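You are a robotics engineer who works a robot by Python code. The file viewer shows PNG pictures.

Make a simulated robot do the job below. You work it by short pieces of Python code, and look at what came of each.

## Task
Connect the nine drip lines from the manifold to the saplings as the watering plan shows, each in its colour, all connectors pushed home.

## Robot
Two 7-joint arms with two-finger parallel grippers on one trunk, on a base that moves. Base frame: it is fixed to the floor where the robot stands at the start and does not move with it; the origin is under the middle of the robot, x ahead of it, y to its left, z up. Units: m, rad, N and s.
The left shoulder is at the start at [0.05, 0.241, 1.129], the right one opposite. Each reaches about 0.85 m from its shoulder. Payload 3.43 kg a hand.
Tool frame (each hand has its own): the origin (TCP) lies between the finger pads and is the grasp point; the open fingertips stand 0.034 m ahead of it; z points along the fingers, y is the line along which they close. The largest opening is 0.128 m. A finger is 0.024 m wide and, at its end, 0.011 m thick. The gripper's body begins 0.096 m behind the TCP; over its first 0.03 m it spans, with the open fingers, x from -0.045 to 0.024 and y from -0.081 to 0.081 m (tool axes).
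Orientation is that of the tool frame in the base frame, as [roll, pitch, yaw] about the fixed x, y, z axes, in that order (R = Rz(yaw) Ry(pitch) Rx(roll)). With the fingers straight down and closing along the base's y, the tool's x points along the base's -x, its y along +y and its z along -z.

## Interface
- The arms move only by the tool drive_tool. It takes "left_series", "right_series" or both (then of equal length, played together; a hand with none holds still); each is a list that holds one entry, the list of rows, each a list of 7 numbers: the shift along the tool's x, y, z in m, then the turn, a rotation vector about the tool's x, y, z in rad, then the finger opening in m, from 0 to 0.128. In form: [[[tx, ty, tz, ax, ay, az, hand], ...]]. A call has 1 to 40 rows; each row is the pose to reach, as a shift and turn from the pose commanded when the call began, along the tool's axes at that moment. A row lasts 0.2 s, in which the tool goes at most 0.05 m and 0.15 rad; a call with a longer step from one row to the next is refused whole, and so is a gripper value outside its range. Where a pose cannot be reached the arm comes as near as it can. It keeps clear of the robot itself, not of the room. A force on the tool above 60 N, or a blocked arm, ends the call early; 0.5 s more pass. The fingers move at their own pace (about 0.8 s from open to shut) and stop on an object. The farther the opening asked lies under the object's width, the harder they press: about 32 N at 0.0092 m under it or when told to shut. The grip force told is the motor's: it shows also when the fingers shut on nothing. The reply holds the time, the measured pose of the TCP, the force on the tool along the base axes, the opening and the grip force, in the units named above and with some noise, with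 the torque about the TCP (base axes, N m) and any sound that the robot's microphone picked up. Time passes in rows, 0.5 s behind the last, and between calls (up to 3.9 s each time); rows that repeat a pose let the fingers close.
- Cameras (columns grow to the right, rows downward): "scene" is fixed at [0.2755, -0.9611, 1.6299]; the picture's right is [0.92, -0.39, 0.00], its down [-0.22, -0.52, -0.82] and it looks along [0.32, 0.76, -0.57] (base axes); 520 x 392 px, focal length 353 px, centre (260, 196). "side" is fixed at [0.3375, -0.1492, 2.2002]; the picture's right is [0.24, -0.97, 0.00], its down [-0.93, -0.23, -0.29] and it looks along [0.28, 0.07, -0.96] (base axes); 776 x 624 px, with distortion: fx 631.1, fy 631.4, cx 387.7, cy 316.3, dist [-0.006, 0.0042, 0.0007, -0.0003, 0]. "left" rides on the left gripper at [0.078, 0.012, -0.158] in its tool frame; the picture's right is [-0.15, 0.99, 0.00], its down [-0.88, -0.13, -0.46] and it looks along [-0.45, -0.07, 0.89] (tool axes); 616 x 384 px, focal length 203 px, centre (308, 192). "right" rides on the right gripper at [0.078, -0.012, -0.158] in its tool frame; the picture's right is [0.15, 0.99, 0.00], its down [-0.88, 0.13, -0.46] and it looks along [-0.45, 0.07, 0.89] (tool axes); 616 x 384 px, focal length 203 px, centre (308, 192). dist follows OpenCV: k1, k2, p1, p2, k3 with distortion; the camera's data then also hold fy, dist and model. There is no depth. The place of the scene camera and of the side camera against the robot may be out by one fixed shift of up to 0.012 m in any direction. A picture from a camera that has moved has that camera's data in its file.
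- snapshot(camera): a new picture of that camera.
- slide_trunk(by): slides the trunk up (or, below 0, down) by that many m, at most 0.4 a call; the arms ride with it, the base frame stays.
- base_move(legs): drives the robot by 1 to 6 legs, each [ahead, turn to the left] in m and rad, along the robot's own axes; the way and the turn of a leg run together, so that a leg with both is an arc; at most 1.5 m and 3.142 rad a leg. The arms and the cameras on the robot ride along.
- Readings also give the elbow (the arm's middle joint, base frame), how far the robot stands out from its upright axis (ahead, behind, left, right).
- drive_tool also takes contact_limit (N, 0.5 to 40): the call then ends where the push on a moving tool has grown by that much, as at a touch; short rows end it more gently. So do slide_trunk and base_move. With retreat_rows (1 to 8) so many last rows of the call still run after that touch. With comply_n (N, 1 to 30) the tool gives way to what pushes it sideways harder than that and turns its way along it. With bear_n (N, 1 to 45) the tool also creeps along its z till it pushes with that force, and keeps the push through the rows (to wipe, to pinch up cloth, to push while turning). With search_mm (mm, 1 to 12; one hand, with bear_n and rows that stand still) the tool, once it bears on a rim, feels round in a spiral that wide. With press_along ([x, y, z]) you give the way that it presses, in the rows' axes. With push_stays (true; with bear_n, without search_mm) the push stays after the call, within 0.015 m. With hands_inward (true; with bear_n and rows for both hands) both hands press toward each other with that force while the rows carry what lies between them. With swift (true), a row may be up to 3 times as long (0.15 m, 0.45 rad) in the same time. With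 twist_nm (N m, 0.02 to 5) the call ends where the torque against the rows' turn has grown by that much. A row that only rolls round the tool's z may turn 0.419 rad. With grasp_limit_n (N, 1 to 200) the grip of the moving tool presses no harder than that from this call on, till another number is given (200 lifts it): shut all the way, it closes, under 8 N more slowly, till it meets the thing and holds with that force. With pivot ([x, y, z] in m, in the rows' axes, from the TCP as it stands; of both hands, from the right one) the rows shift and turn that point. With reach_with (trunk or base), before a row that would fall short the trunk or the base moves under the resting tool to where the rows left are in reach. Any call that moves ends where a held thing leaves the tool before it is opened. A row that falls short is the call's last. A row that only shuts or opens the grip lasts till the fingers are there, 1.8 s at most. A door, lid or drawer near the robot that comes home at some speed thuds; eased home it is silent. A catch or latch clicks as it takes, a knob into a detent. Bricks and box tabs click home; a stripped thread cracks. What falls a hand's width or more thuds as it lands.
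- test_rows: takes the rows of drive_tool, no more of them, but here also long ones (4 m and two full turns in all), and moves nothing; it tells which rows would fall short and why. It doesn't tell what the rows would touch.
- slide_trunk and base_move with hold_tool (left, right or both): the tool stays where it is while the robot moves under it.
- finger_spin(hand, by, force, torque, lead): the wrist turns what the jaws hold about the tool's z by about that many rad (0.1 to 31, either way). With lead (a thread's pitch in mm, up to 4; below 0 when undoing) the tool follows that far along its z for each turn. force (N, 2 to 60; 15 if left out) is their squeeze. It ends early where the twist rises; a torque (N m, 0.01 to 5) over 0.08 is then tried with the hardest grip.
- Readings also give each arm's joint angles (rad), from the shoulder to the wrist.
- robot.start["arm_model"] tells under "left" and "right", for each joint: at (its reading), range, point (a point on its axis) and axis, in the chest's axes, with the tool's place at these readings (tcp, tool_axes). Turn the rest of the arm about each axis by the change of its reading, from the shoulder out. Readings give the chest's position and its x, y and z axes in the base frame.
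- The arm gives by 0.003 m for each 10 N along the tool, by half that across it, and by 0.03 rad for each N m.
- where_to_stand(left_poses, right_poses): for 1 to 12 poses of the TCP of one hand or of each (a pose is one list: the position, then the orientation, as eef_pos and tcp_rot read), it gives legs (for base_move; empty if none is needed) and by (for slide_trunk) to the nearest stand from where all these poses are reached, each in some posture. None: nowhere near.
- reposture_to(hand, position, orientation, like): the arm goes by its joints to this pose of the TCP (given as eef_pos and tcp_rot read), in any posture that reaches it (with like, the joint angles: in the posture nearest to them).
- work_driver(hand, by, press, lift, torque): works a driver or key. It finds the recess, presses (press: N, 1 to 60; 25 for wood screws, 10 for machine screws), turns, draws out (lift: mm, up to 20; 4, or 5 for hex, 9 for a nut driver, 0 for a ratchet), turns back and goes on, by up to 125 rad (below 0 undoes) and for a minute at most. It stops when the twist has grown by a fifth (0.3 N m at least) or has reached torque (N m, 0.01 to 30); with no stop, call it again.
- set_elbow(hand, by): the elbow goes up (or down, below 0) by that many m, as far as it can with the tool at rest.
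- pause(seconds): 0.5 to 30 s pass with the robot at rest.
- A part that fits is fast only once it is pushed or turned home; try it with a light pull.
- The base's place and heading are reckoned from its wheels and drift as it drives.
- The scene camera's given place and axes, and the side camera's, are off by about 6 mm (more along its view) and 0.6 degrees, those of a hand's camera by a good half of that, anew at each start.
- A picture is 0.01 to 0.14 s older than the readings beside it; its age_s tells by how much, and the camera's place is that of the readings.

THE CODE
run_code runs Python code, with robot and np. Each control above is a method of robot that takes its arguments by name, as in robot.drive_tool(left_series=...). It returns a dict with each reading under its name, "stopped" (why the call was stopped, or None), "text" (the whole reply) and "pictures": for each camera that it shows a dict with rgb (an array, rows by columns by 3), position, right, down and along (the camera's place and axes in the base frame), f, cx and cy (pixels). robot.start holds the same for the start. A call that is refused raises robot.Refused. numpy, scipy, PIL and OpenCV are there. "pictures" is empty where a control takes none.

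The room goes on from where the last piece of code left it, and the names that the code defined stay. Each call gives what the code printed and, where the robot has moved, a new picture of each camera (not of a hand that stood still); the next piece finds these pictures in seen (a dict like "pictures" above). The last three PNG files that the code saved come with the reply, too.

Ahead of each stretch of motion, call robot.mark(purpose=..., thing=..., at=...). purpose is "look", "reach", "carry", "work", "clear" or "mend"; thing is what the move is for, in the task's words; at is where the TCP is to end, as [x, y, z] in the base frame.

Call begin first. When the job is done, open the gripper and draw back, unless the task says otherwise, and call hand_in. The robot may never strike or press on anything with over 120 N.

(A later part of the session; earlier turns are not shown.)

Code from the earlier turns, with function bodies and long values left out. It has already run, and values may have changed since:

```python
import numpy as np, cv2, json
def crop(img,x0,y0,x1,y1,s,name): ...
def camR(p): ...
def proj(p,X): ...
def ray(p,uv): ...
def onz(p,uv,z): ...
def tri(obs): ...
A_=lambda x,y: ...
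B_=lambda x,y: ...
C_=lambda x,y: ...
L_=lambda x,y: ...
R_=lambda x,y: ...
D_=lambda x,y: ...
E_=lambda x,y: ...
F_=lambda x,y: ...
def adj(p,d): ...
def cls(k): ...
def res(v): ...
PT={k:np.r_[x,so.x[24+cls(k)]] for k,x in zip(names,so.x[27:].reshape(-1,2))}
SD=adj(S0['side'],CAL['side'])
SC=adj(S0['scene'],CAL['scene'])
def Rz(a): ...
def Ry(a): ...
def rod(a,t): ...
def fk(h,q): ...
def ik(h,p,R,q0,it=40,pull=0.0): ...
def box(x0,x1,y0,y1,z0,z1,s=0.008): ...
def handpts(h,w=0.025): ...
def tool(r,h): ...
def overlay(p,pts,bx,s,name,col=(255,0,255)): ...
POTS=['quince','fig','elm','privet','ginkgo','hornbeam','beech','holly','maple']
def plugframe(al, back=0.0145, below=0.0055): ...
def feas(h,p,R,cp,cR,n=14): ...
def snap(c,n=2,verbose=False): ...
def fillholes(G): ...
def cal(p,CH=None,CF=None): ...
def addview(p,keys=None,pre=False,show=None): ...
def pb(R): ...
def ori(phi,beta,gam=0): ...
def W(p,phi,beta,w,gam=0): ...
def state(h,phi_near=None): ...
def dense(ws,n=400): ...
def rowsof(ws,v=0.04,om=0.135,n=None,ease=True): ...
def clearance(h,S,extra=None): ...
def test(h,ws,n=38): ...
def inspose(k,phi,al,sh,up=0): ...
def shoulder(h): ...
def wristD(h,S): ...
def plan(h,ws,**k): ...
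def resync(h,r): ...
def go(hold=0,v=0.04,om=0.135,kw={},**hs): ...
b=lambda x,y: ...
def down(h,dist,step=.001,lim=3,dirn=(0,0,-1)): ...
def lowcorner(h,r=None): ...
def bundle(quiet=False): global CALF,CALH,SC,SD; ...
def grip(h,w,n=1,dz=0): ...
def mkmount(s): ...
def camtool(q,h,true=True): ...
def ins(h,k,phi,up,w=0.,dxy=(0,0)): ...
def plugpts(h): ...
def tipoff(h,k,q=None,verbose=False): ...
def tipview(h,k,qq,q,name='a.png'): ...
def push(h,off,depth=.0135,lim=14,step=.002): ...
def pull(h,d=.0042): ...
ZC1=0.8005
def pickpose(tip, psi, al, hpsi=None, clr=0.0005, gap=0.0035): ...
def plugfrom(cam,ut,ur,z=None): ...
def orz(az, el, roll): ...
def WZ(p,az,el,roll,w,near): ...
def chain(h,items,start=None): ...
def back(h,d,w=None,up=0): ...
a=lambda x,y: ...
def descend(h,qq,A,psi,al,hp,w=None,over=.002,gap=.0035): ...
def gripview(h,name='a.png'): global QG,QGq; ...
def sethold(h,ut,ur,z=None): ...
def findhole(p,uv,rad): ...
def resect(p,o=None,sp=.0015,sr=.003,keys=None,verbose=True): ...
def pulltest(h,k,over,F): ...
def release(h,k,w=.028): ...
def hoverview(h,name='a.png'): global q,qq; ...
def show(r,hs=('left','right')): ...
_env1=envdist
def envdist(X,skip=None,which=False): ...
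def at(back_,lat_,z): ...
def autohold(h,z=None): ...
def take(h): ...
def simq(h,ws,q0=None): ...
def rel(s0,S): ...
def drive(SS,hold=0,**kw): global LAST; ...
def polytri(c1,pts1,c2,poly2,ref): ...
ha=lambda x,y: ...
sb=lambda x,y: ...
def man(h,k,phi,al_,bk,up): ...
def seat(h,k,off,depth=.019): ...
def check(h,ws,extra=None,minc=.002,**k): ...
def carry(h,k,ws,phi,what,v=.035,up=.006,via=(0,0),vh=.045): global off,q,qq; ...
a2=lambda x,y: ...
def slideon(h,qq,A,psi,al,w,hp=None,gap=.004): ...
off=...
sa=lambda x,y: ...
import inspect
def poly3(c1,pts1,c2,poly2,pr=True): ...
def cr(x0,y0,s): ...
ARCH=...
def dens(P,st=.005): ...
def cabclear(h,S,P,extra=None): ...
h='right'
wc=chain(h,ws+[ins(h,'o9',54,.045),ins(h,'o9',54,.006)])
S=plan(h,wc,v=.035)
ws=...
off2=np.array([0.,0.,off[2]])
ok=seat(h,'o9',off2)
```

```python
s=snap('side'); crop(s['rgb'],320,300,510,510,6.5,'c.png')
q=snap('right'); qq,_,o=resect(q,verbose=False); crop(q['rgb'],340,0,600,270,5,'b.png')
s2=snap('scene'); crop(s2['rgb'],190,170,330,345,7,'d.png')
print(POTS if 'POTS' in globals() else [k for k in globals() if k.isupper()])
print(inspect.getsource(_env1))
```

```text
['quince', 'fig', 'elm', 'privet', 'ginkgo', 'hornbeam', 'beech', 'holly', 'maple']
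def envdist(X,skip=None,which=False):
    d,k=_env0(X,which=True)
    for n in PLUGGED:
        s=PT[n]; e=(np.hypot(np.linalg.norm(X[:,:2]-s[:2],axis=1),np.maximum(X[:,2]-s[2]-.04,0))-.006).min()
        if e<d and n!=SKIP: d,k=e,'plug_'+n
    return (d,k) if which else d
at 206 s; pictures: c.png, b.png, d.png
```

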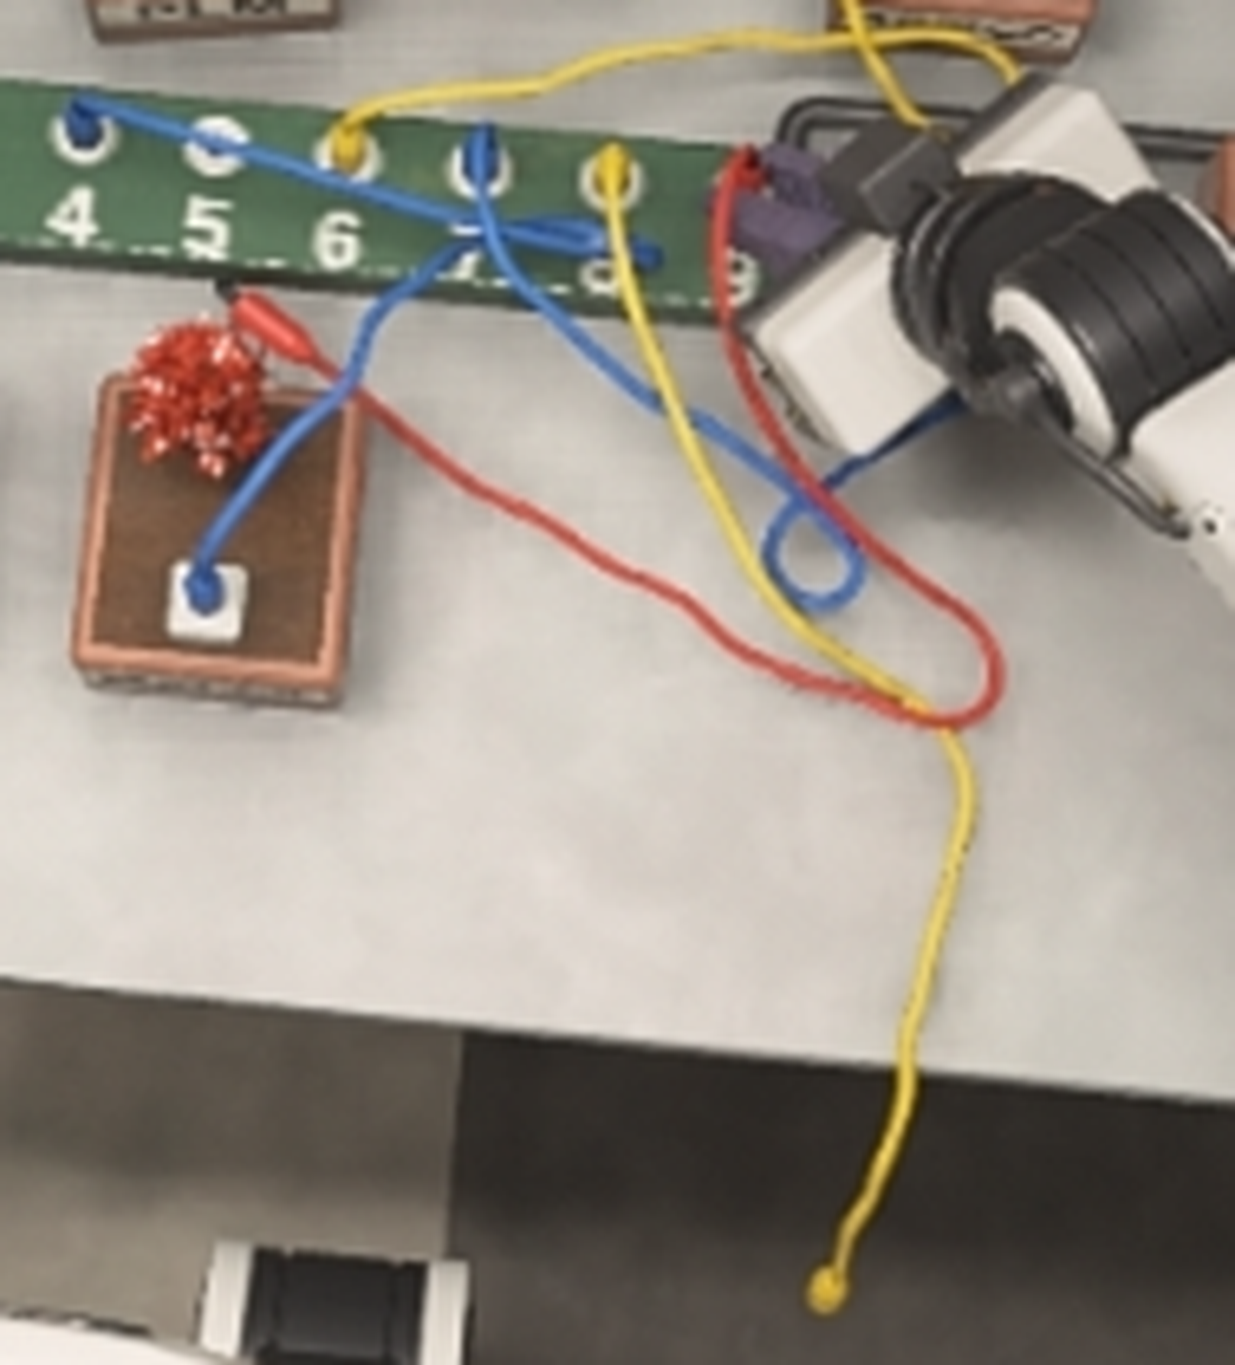

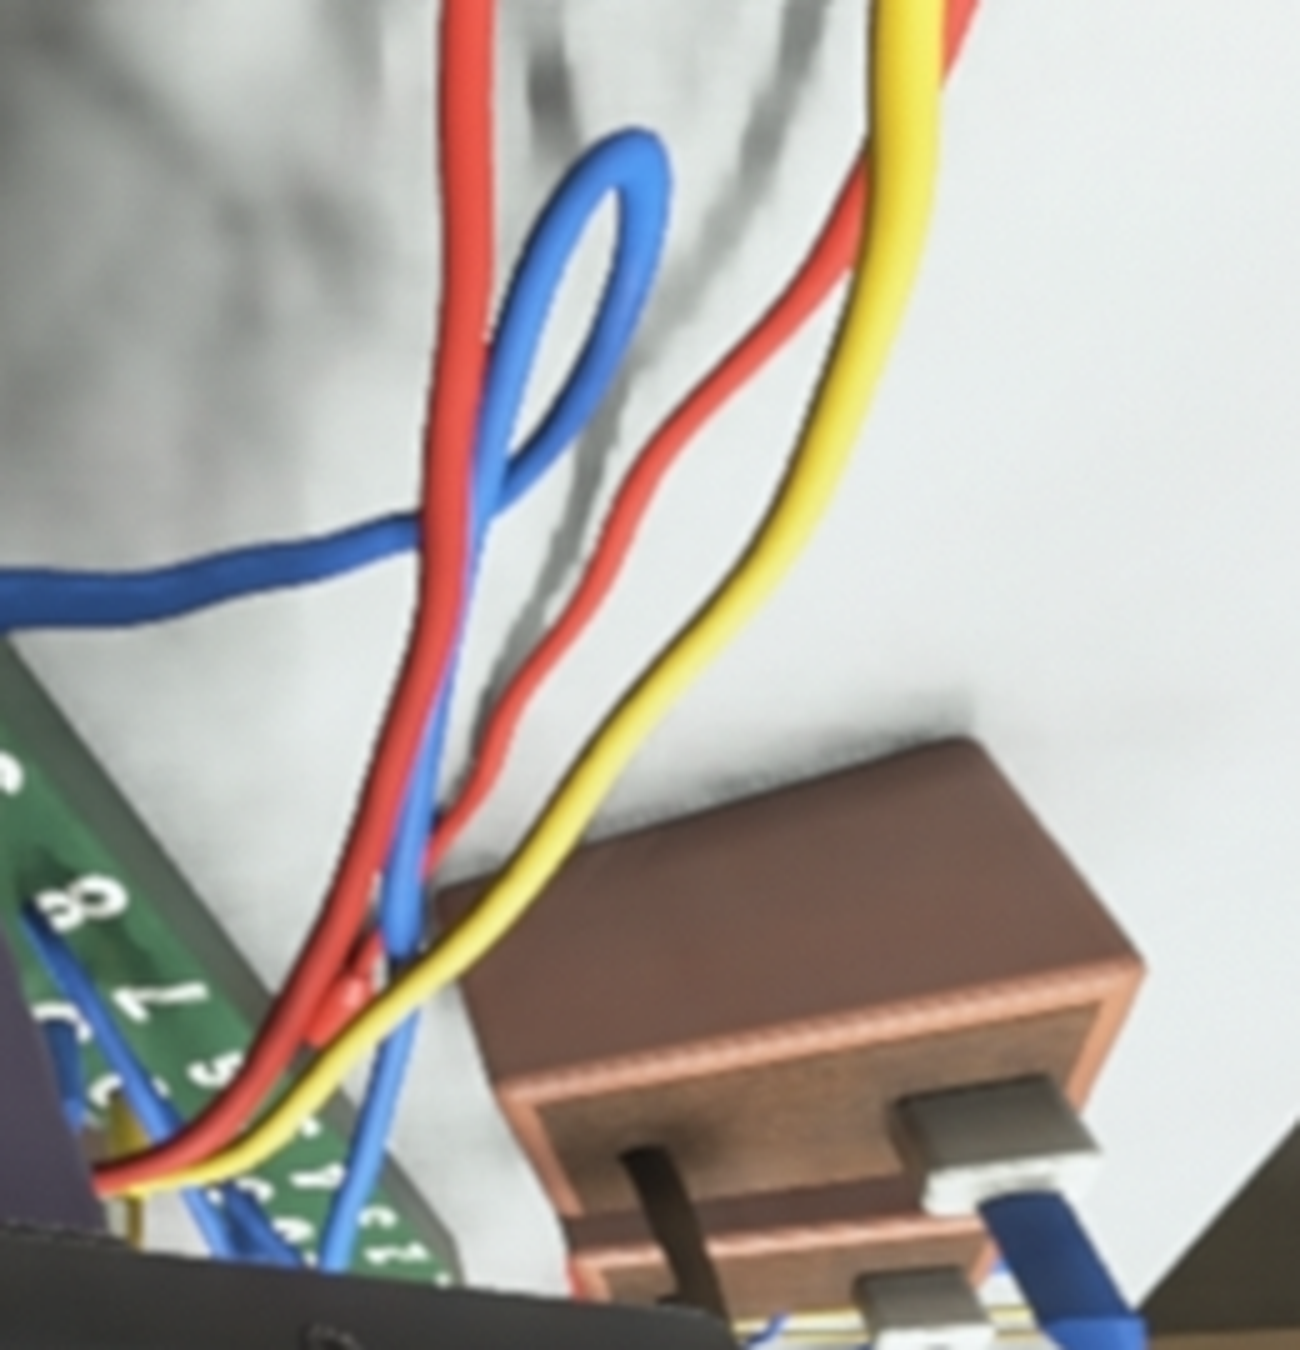

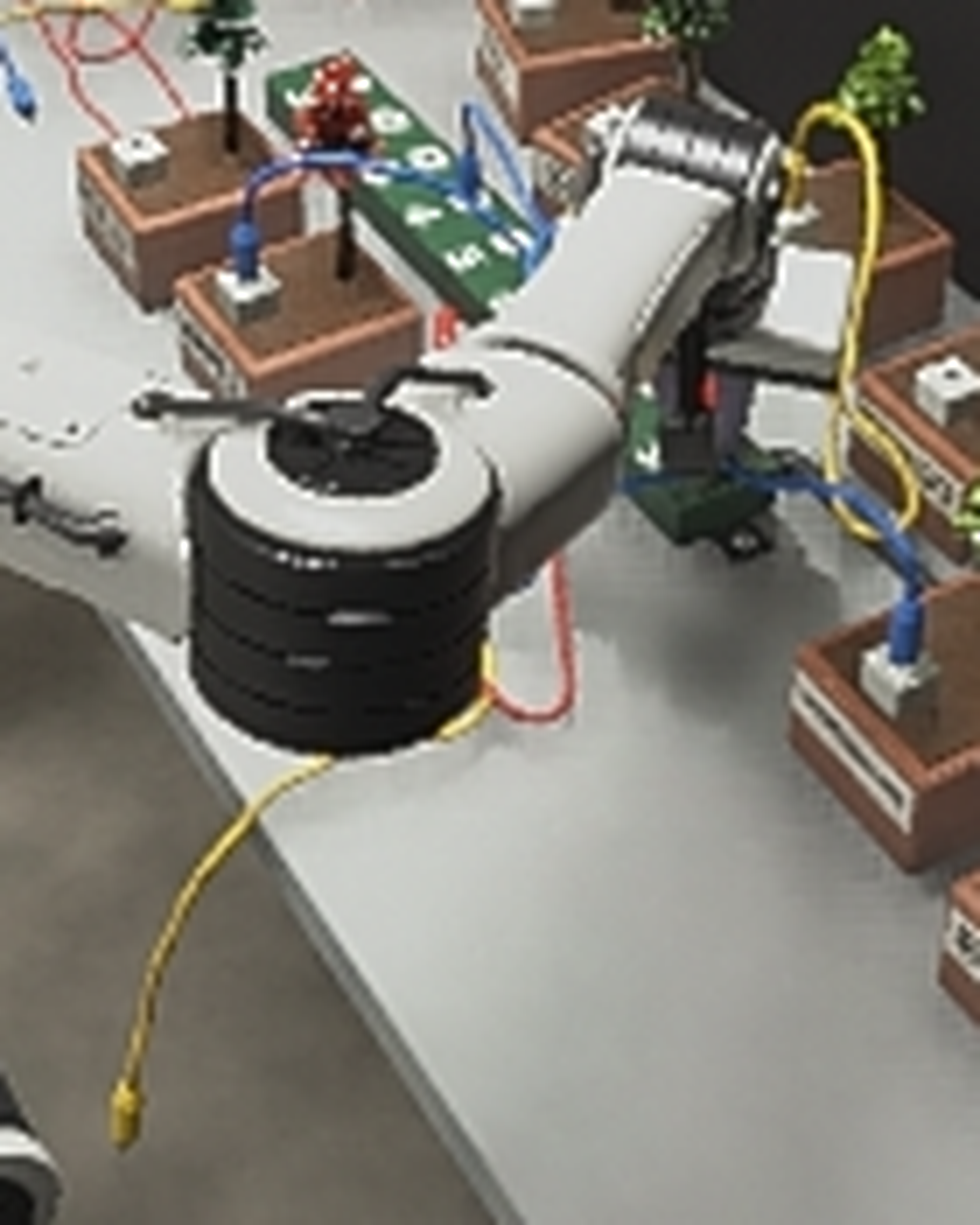

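```python
c_=cr(320,300,6.5); b_=cr(340,0,5)
A,psi=plugfrom(SD,c_(218,286),c_(318,360))
print('red leg'); RL=poly3(SD,[c_(*u) for u in [(400,432),(470,485),(540,520),(620,570),(680,600),(740,650),(800,682)]],qq,[b_(*u) for u in [(330,1020),(380,930),(440,840),(485,775),(505,710),(560,640),(600,570),(650,460),(730,375),(800,300),(860,190),(960,20)]])
print('yellow'); YA=poly3(SD,[c_(*u) for u in [(615,230),(640,330),(675,420),(710,490),(750,570),(800,625),(850,665)]],qq,[b_(*u) for u in [(130,1185),(230,1155),(320,1060),(440,965),(540,860),(630,720),(740,590),(810,480),(870,330),(905,180),(905,0)]])
print('red arch'); RA=poly3(SD,[c_(*u) for u in [(720,230),(725,320),(760,420),(800,478),(850,530),(900,570)]],qq,[b_(*u) for u in [(100,1180),(200,1140),(280,1030),(350,890),(410,740),(445,580),(462,330),(468,0)]])
print('blue7'); B7=poly3(SD,[c_(*u) for u in [(500,255),(560,325),(620,378),(700,425),(780,478),(850,545)]],qq,[b_(*u) for u in [(400,950),(405,860),(430,760),(460,600),(490,440),(520,290),(580,180),(630,150)]])
for u in [(400,432),(470,485),(540,520),(620,570),(680,600),(740,650),(800,682),(940,722),(965,800),(905,1070)]: print(u,onz(SD,c_(*u),.805))
```

```text
plug [0.6651 0.0219 0.8076] 66.6 len 0.0444
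red leg
   [ 0.631 -0.052  0.804] miss 0.2
   [ 0.618 -0.081  0.805] miss 0.1
   [ 0.612 -0.107  0.807] miss 0.0
   [ 0.6   -0.138  0.812] miss 0.1
   [ 0.595 -0.16   0.815] miss 0.0
   [ 0.582 -0.183  0.82 ] miss 0.2
   [ 0.576 -0.205  0.822] miss 0.1
yellow
   [ 0.694 -0.11   0.896] miss 0.8
   [ 0.664 -0.126  0.892] miss 0.1
   [ 0.64  -0.144  0.883] miss 0.1
   [ 0.622 -0.161  0.874] miss 0.2
   [ 0.601 -0.18   0.861] miss 0.1
   [ 0.59  -0.2    0.848] miss 0.0
   [ 0.585 -0.218  0.834] miss 4.2
red arch
   [ 0.694 -0.143  0.909] miss 9.2
   [ 0.671 -0.152  0.905] miss 0.2
   [ 0.647 -0.171  0.883] miss 0.1
   [ 0.634 -0.189  0.867] miss 0.1
   [ 0.626 -0.209  0.847] miss 0.1
   [ 0.62  -0.23   0.828] miss 0.2
blue7
   [ 0.664 -0.079  0.849] miss 49.3
   [ 0.654 -0.102  0.859] miss 26.5
   [ 0.647 -0.124  0.869] miss 9.9
   [ 0.642 -0.152  0.876] miss 0.1
   [ 0.633 -0.182  0.866] miss 0.1
   [ 0.621 -0.21   0.847] miss 0.1
(400, 432) [ 0.6304 -0.0525  0.805 ]
(470, 485) [ 0.6181 -0.0805  0.805 ]
(540, 520) [ 0.612  -0.1069  0.805 ]
(620, 570) [ 0.6017 -0.1377  0.805 ]
(680, 600) [ 0.5966 -0.16    0.805 ]
(740, 650) [ 0.5847 -0.1838  0.805 ]
(800, 682) [ 0.579  -0.2061  0.805 ]
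(940, 722) [ 0.5771 -0.2552  0.805 ]
(965, 800) [ 0.5534 -0.2689  0.805 ]
(905, 1070) [ 0.4614 -0.2679  0.805 ]
at 206 s; pictures: none, as the robot has not moved
```

```python
d_=cr(190,170,7)
BM=poly3(SD,[c_(*u) for u in [(215,550),(250,490),(300,425),(345,385),(375,320),(440,260)]],SC,[d_(*u) for u in [(245,220),(255,185),(310,160),(380,165),(450,185),(520,240)]])
B7=np.array([PT['o7']+[0,0,.06],[0.70,-.061,.915],[.675,-.075,.91],[.655,-.11,.895],[.642,-.152,.876],[.633,-.182,.866],[.621,-.21,.847]])
def pinchW(P,az,el,w,dz=0.):
    R=orz(az,el,0); c=np.array([-.012,0,.034]); p=np.array([P[0],P[1],ZC1+.0008+dz])-R@c-np.array([np.cos(np.radians(az)),np.sin(np.radians(az)),0])*.006
    return W(p,az-180,el-90,w)
for P,az in (((.618,-.081),68),((.614,-.097),74)):
  for el in (65,72,80):
    x=pinchW(P,az,el,.02); print(P,el,x[:3],clearance(h,[x]),[cabclear(h,[x],C)[0] for C in(BM,B7,YA,RA)],wristD(h,[x]))
```

```text
[ 0.552 -0.014  0.938] miss 0.2
   [ 0.571 -0.021  0.949] miss 0.2
   [ 0.594 -0.031  0.951] miss 0.2
   [ 0.61  -0.042  0.951] miss 0.1
   [ 0.636 -0.044  0.937] miss 0.2
   [ 0.667 -0.058  0.908] miss 0.0
(0.618, -0.081) 65 [ 0.6144 -0.0898  0.8372] (0.016, 'p_maple', 0) [(62, 'fing'), (18, 'fing'), (16, 'fing'), (22, 'body')] (np.float64(0.337), np.float64(0.337))
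(0.618, -0.081) 72 [ 0.6161 -0.0857  0.8373] (0.0151, 'p_maple', 0) [(48, 'body'), (18, 'fing'), (21, 'fing'), (22, 'body')] (np.float64(0.35), np.float64(0.35))
(0.618, -0.081) 80 [ 0.618  -0.0811  0.8369] (0.007, 'c_maple', 0) [(30, 'body'), (18, 'fing'), (28, 'fing'), (25, 'body')] (np.float64(0.37), np.float64(0.37))
(0.614, -0.097) 65 [ 0.6114 -0.1061  0.8372] (0.0321, 'p_maple', 0) [(73, 'fing'), (14, 'fing'), (5, 'fing'), (23, 'body')] (np.float64(0.342), np.float64(0.342))
(0.614, -0.097) 72 [ 0.6126 -0.1019  0.8373] (0.0305, 'c_maple', 0) [(60, 'cam'), (15, 'fing'), (10, 'fing'), (22, 'body')] (np.float64(0.351), np.float64(0.351))
(0.614, -0.097) 80 [ 0.614  -0.0971  0.8369] (0.0072, 'c_maple', 0) [(47, 'cam'), (15, 'fing'), (17, 'fing'), (23, 'body')] (np.float64(0.366), np.float64(0.366))
at 206 s; pictures: none, as the robot has not moved
```

```python
xp=pinchW((.618,-.081),68,72,.02); zt=ori(*xp[3:6])[:,2]
x1=xp.copy(); x1[2]+=.022; x2=xp.copy(); x2[:3]+=[-.004,-.006,.09]
s0=state(h); s0[6]=.028
b=back(h,.035,w=.028)
ws=chain(h,[b,((0.695,-0.19,0.965),54,63,172,.028),((0.665,-0.16,1.0),58,70,110,.024),((0.625,-0.11,0.99),64,72,35,.02),x2,x1])
SKIP='o9'; okc=check(h,ws); SKIP=None
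S=plan(h,ws); 
for C in(BM,B7,YA,RA,ARCH): print(min(cabclear(h,S[3:],C)))
if okc:
    release(h,'o9'); robot.mark(purpose='reach',thing='red line behind its free connector',at=xp[:3].tolist())
    go(right=ws); hoverview(h)
```

```text
right rows 31 wristD [0.342, 0.403] clear (0.0151, 'p_maple', 29) | every row is in reach
(28, 'fing')
(18, 'fing')
(25, 'fing')
(36, 'fing')
(58, 'fing')
released 0.0276 [-0.4, -0.2, 0.3] None
t 213.9 right [ 0.6161 -0.0857  0.8565] [-112.3  -17.9    0. ] F [0.2, 0.4, 0.4] w 0.0207 q [1.58, 0.96, -1.71, 2.06, -1.66, 1.14, 0.09]
holes ['o5', 'ginkgo']
at 214 s; pictures: scene, right, side, a.png
```

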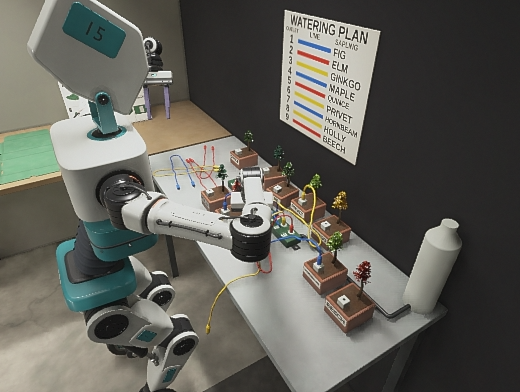

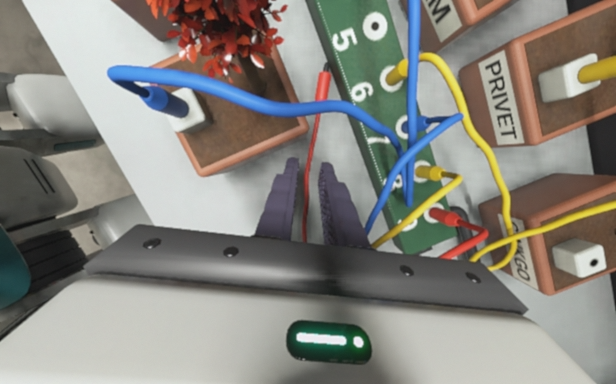

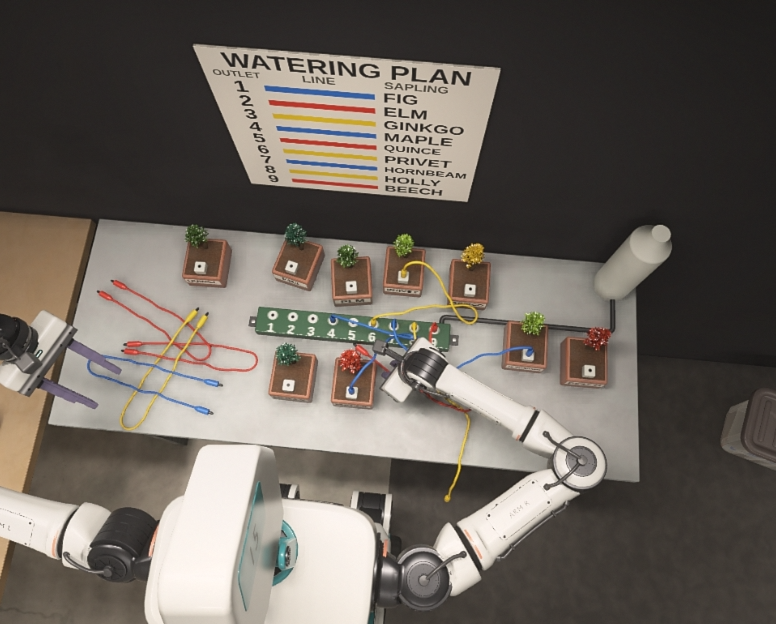

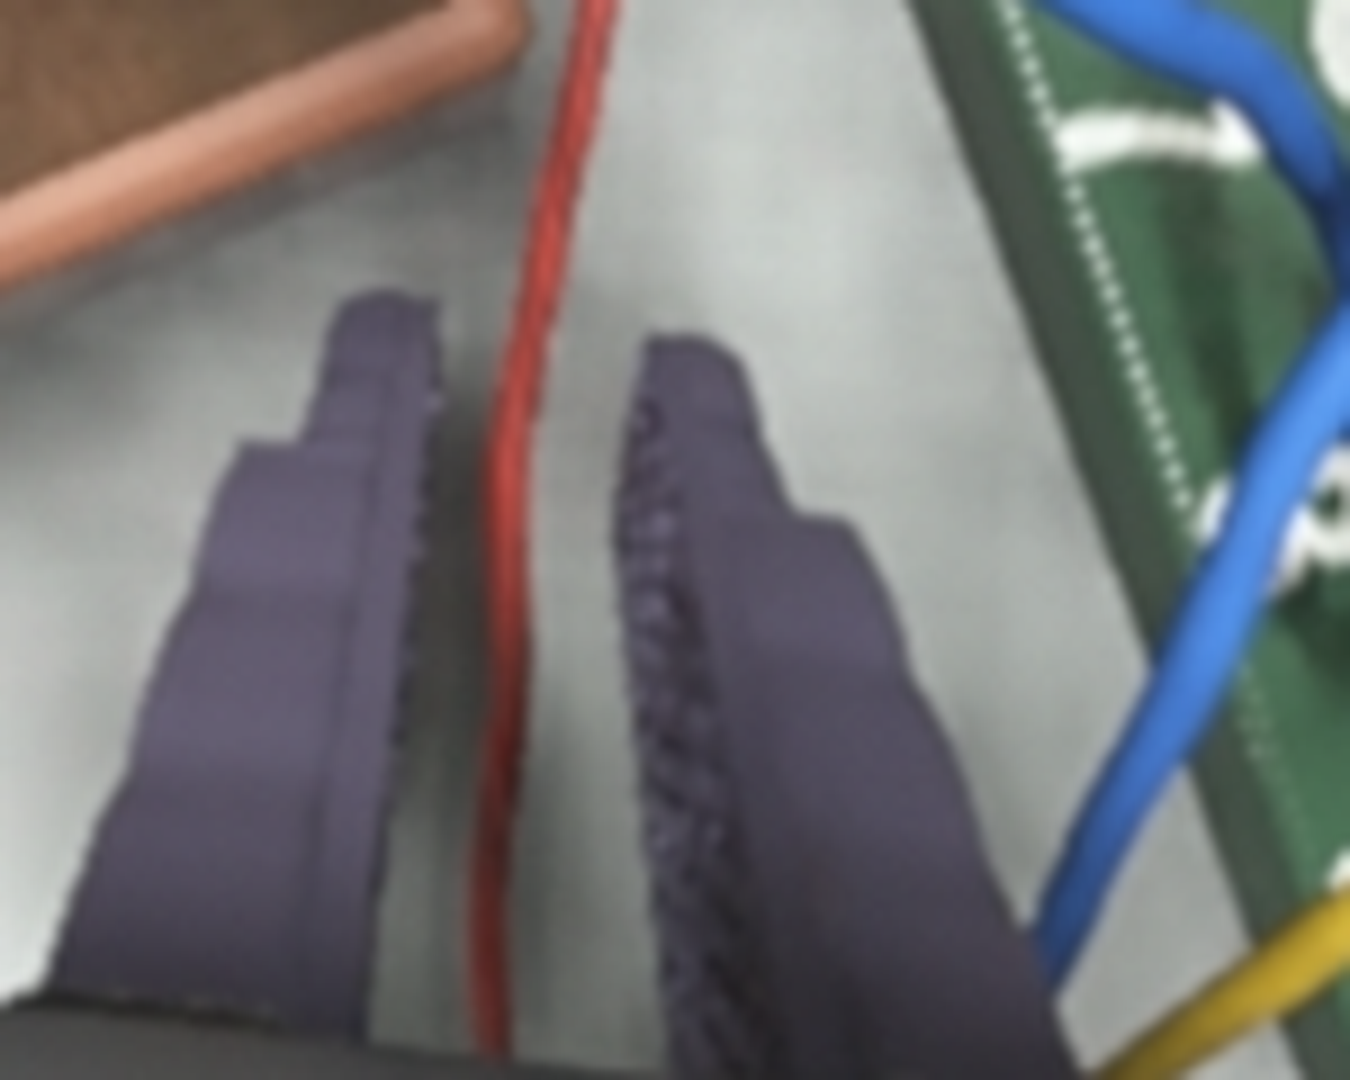

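```python
pt,Rt=camtool(qq,h); P=onz(qq,a(508,500),.805); print(pt,P,Rt.T@(P-pt), 'corner',pt+Rt@[-.012,0,.034])
dz=(pt+Rt@[-.012,0,.034])[2]-ZC1
s=state(h); S=[s+np.r_[0,0,-z,0,0,0,0] for z in list(np.linspace(0,dz-.003,5)[1:])+[dz-.0018,dz-.0006,dz+.0006,dz+.0016]]
r=drive({h:np.array(S)},contact_limit=3); show(r,[h])
r=grip(h,.002); hoverview(h); pt,Rt=camtool(qq,h); print('corner',pt+Rt@[-.012,0,.034])
```

```text
[ 0.617  -0.0858  0.8575] [ 0.6165 -0.0866  0.805 ] [-0.017  -0.0002  0.0496] corner [ 0.6167 -0.0867  0.8214]
t 215.7 right [ 0.6162 -0.0856  0.8379] [-112.4  -17.9    0. ] F [1.3, 0.4, 0.3] w 0.0207 q [1.53, 0.95, -1.73, 2.05, -1.7, 1.1, 0.09]
t 216.5 right [ 0.616  -0.0855  0.8377] [-112.4  -17.9    0. ] F [-0.06, -0.13, 0.24] w 0.0038 q [1.53, 0.95, -1.73, 2.05, -1.7, 1.1, 0.09]
holes []
corner [ 0.6168 -0.0869  0.8006]
at 217 s; pictures: scene, right, side, a.png
```

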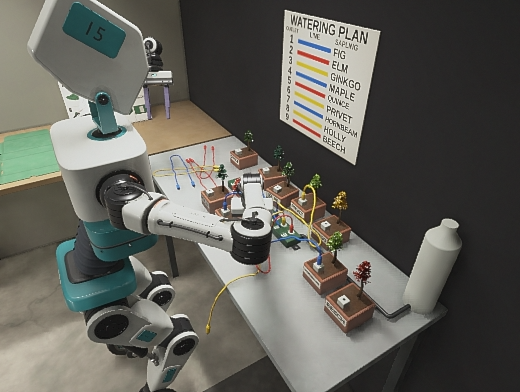

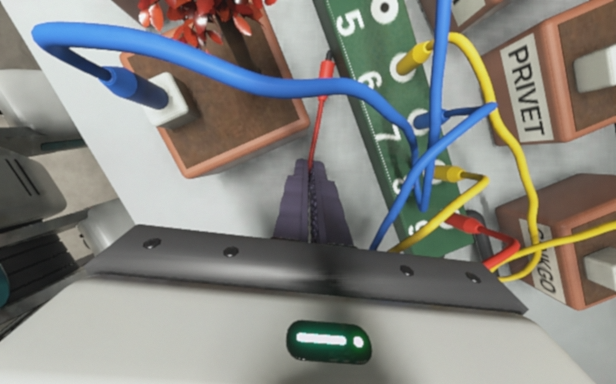

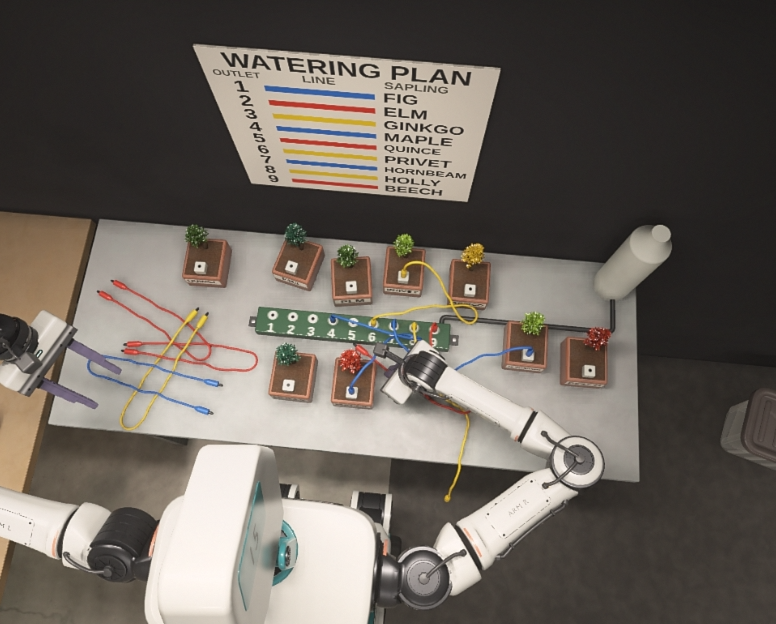

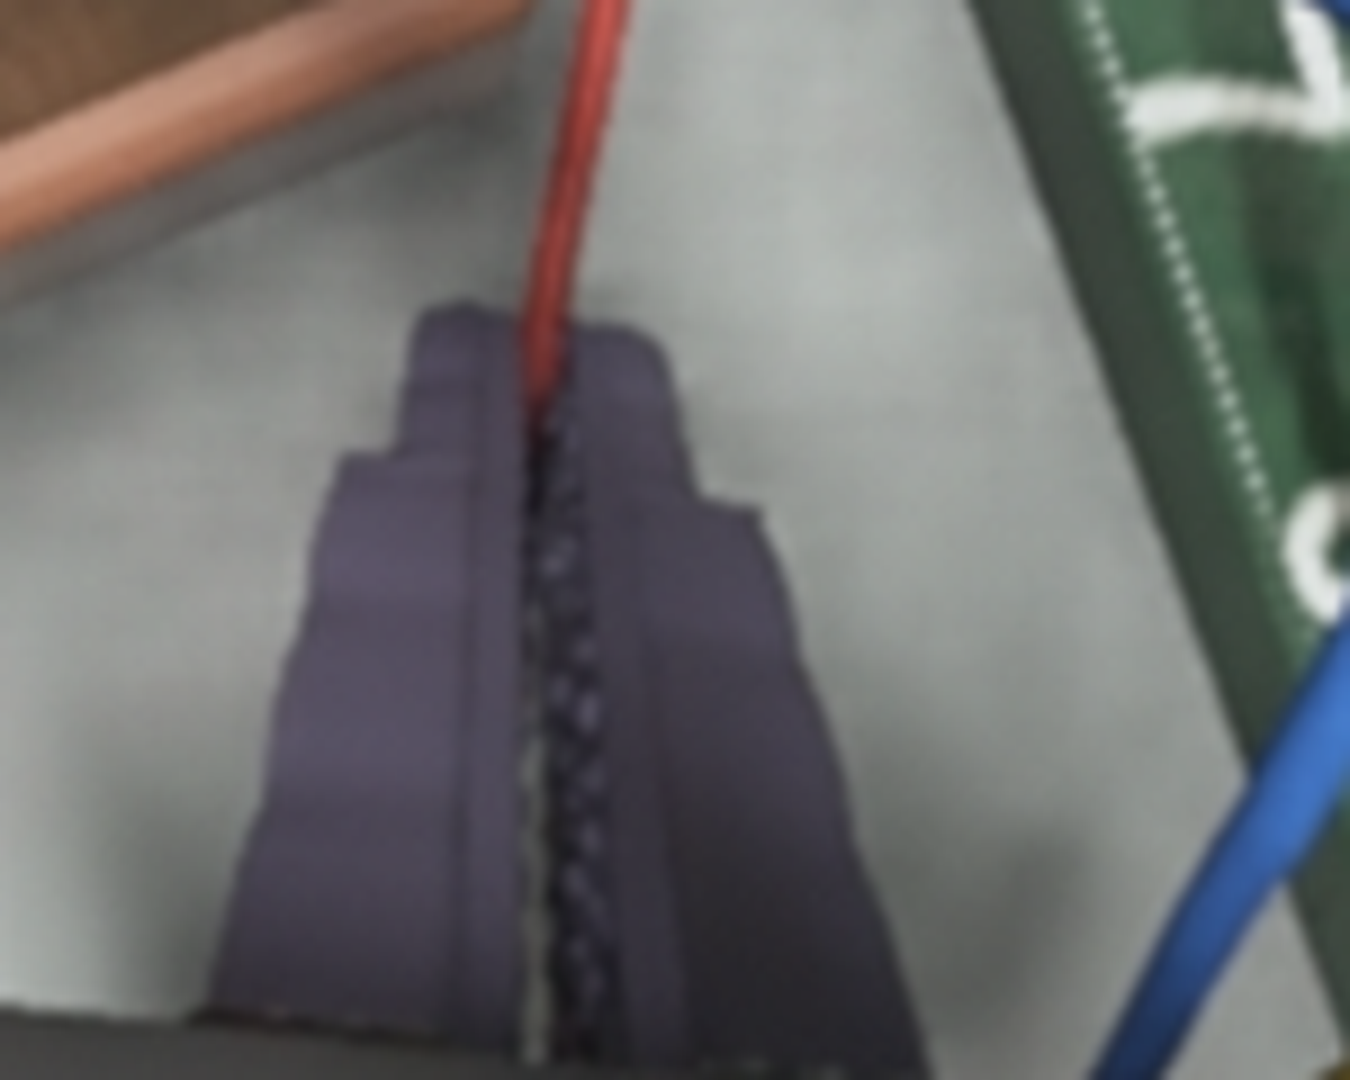

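```python
s=state(h); z0=s[2]
def at(x,y,z,az,el,w): return W([x,y,z],az-180,el-90,w)
ws=chain(h,[at(.603,-.112,z0+.005,65,72,.002),at(.575,-.148,z0+.006,58,72,.002),at(.545,-.182,z0+.006,56,72,.002),at(.522,-.205,z0+.003,62,72,.002)])
okc=check(h,ws,minc=-.002); S=plan(h,ws,v=.02)
for C in(BM,B7,YA,RA): print(min(cabclear(h,S,C)))
if okc:
    robot.mark(purpose='carry',thing='red line end, out of the gap into the open',at=ws[-1][:3].tolist())
    go(right=ws,v=.02); hoverview(h); crop(q['rgb'],230,20,410,240,5,'a.png')
```

```text
right rows 6 wristD [0.249, 0.339] clear (0.0512, 'c_maple', 0) | every row is in reach
(55, 'body')
(22, 'fing')
(14, 'fing')
(25, 'body')
t 218.9 right [ 0.5201 -0.2053  0.8399] [-118.6  -18.1   -0.3] F [-0.6, -0.1, -0.7] w 0.0038 q [1.49, 1.53, -1.74, 2.44, -1.76, 1.1, -0.0]
holes []
at 219 s; pictures: scene, right, side, a.png
```

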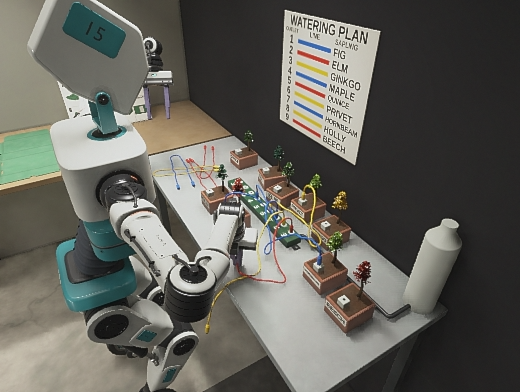

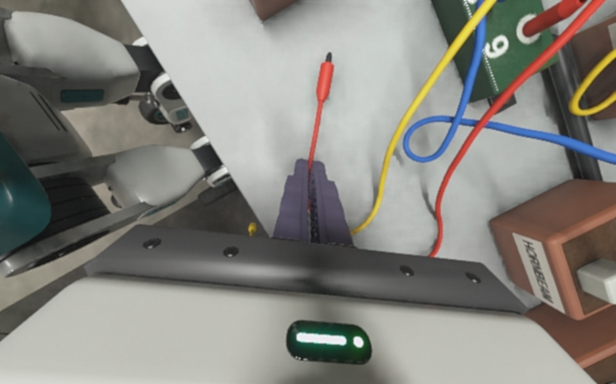

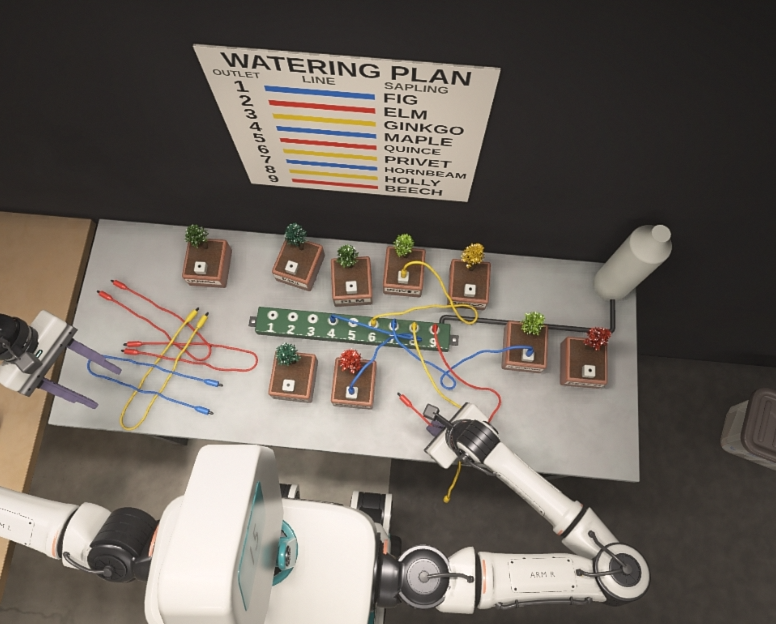

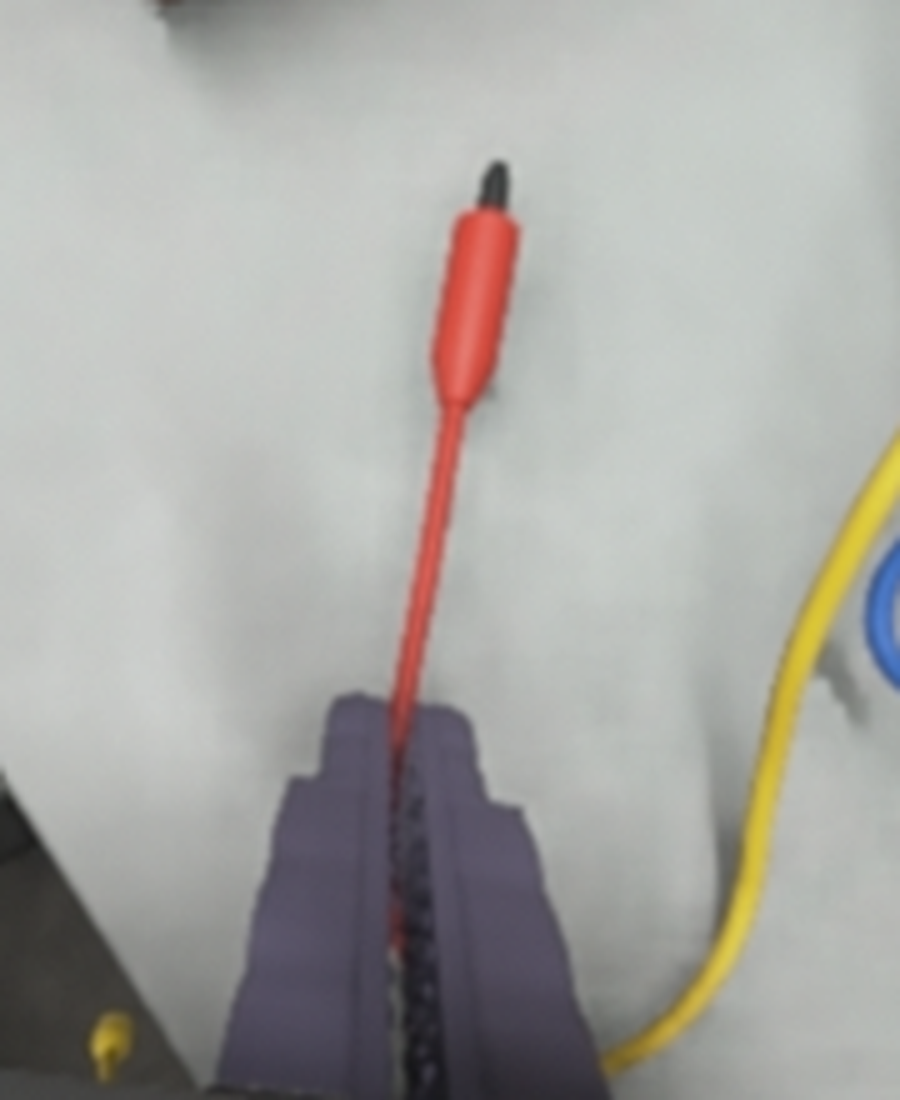

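```python
e_=cr(230,20,5)
A,psi=plugfrom(qq,e_(498,162),e_(455,402))
def alongline(h,qq,A,psi,al=30,behind=.03,w=.021,lift=.004):
    p,R,sh,dd=pickpose(A,psi,al,psi,gap=.004); pt,Rt=camtool(qq,h); s=state(h); c=np.array([-.012,0,.034])
    d_=np.array([np.cos(np.radians(psi)),np.sin(np.radians(psi)),0])
    t=chain(h,[W(s[:3]+p-pt-d_*behind+[0,0,lift],psi-180,al-90,w)])[0]
    c0=s[:3]+ori(*s[3:6])@c; c1=t[:3]+ori(*t[3:6])@c; out=[]
    for f in(.25,.5,.75,1):
        x=s+(t-s)*f; x[6]=w; x[:3]=c0+(c1-c0)*f-ori(*x[3:6])@c; out.append(x)
    return out
ws=alongline(h,qq,A,psi)
if check(h,ws,minc=-.002):
    robot.mark(purpose='reach',thing='free connector of the red line',at=pickpose(A,psi,30)[0].tolist())
    grip(h,.021); go(right=ws); hoverview(h)
```

```text
plug [ 0.5802 -0.1012  0.8076] 59.1 len 0.0424
right rows 8 wristD [0.247, 0.283] clear (0.0726, 'p_maple', 6) | every row is in reach
t 219.6 right [ 0.5203 -0.2052  0.84  ] [-118.1  -18.    -0.3] F [-0.24, 0.02, 0.07] w 0.021 q [1.49, 1.53, -1.74, 2.44, -1.76, 1.1, -0.01]
t 221.9 right [ 0.5388 -0.1689  0.8317] [-121.6  -59.9   -0.1] F [-0.6, -0.4, 0.8] w 0.021 q [1.68, 1.77, -2.4, 2.33, -0.87, 0.15, -1.34]
holes ['o3', 'o5', 'ginkgo']
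at 222 s; pictures: scene, right, side, a.png
```

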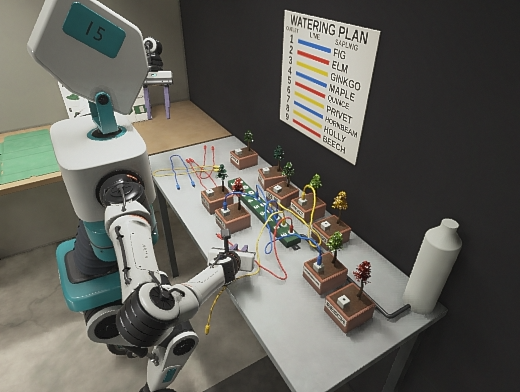

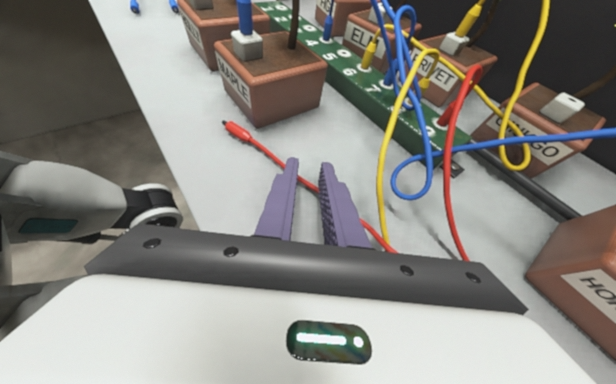

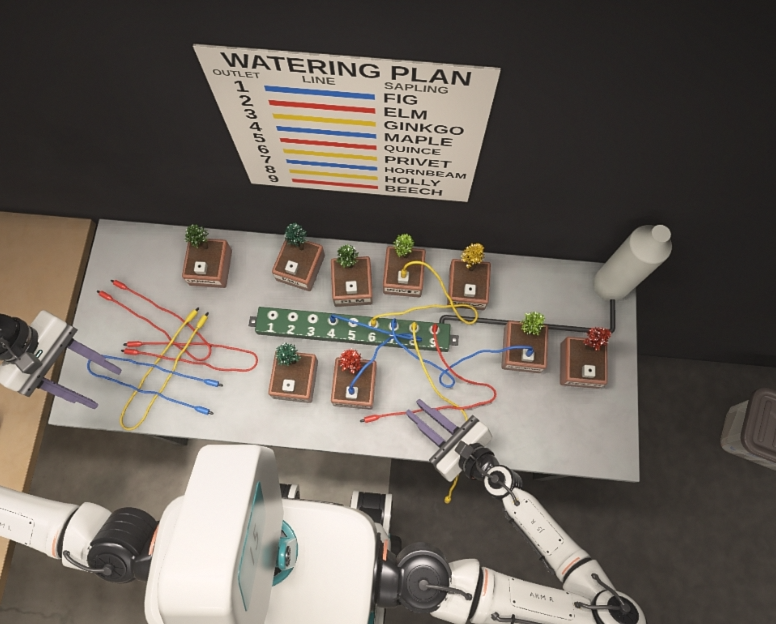

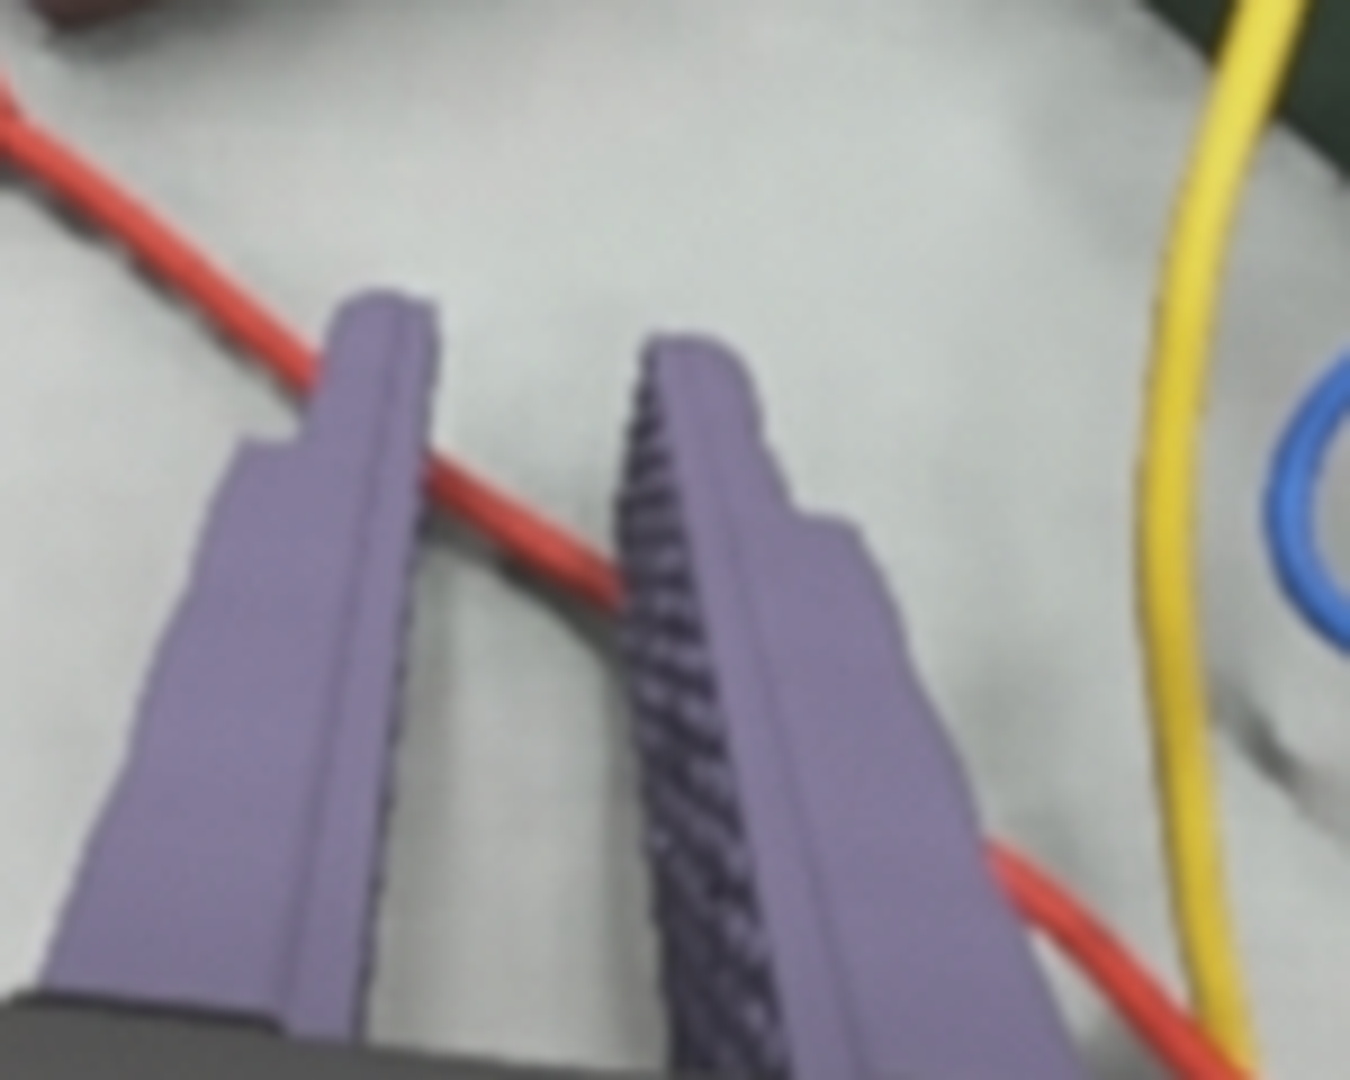

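```python
crop(q['rgb'],190,80,310,180,10,'a.png'); s=snap('side'); crop(s['rgb'],330,380,440,450,11,'c.png')
```

```text
at 222 s; pictures: a.png, c.png
```

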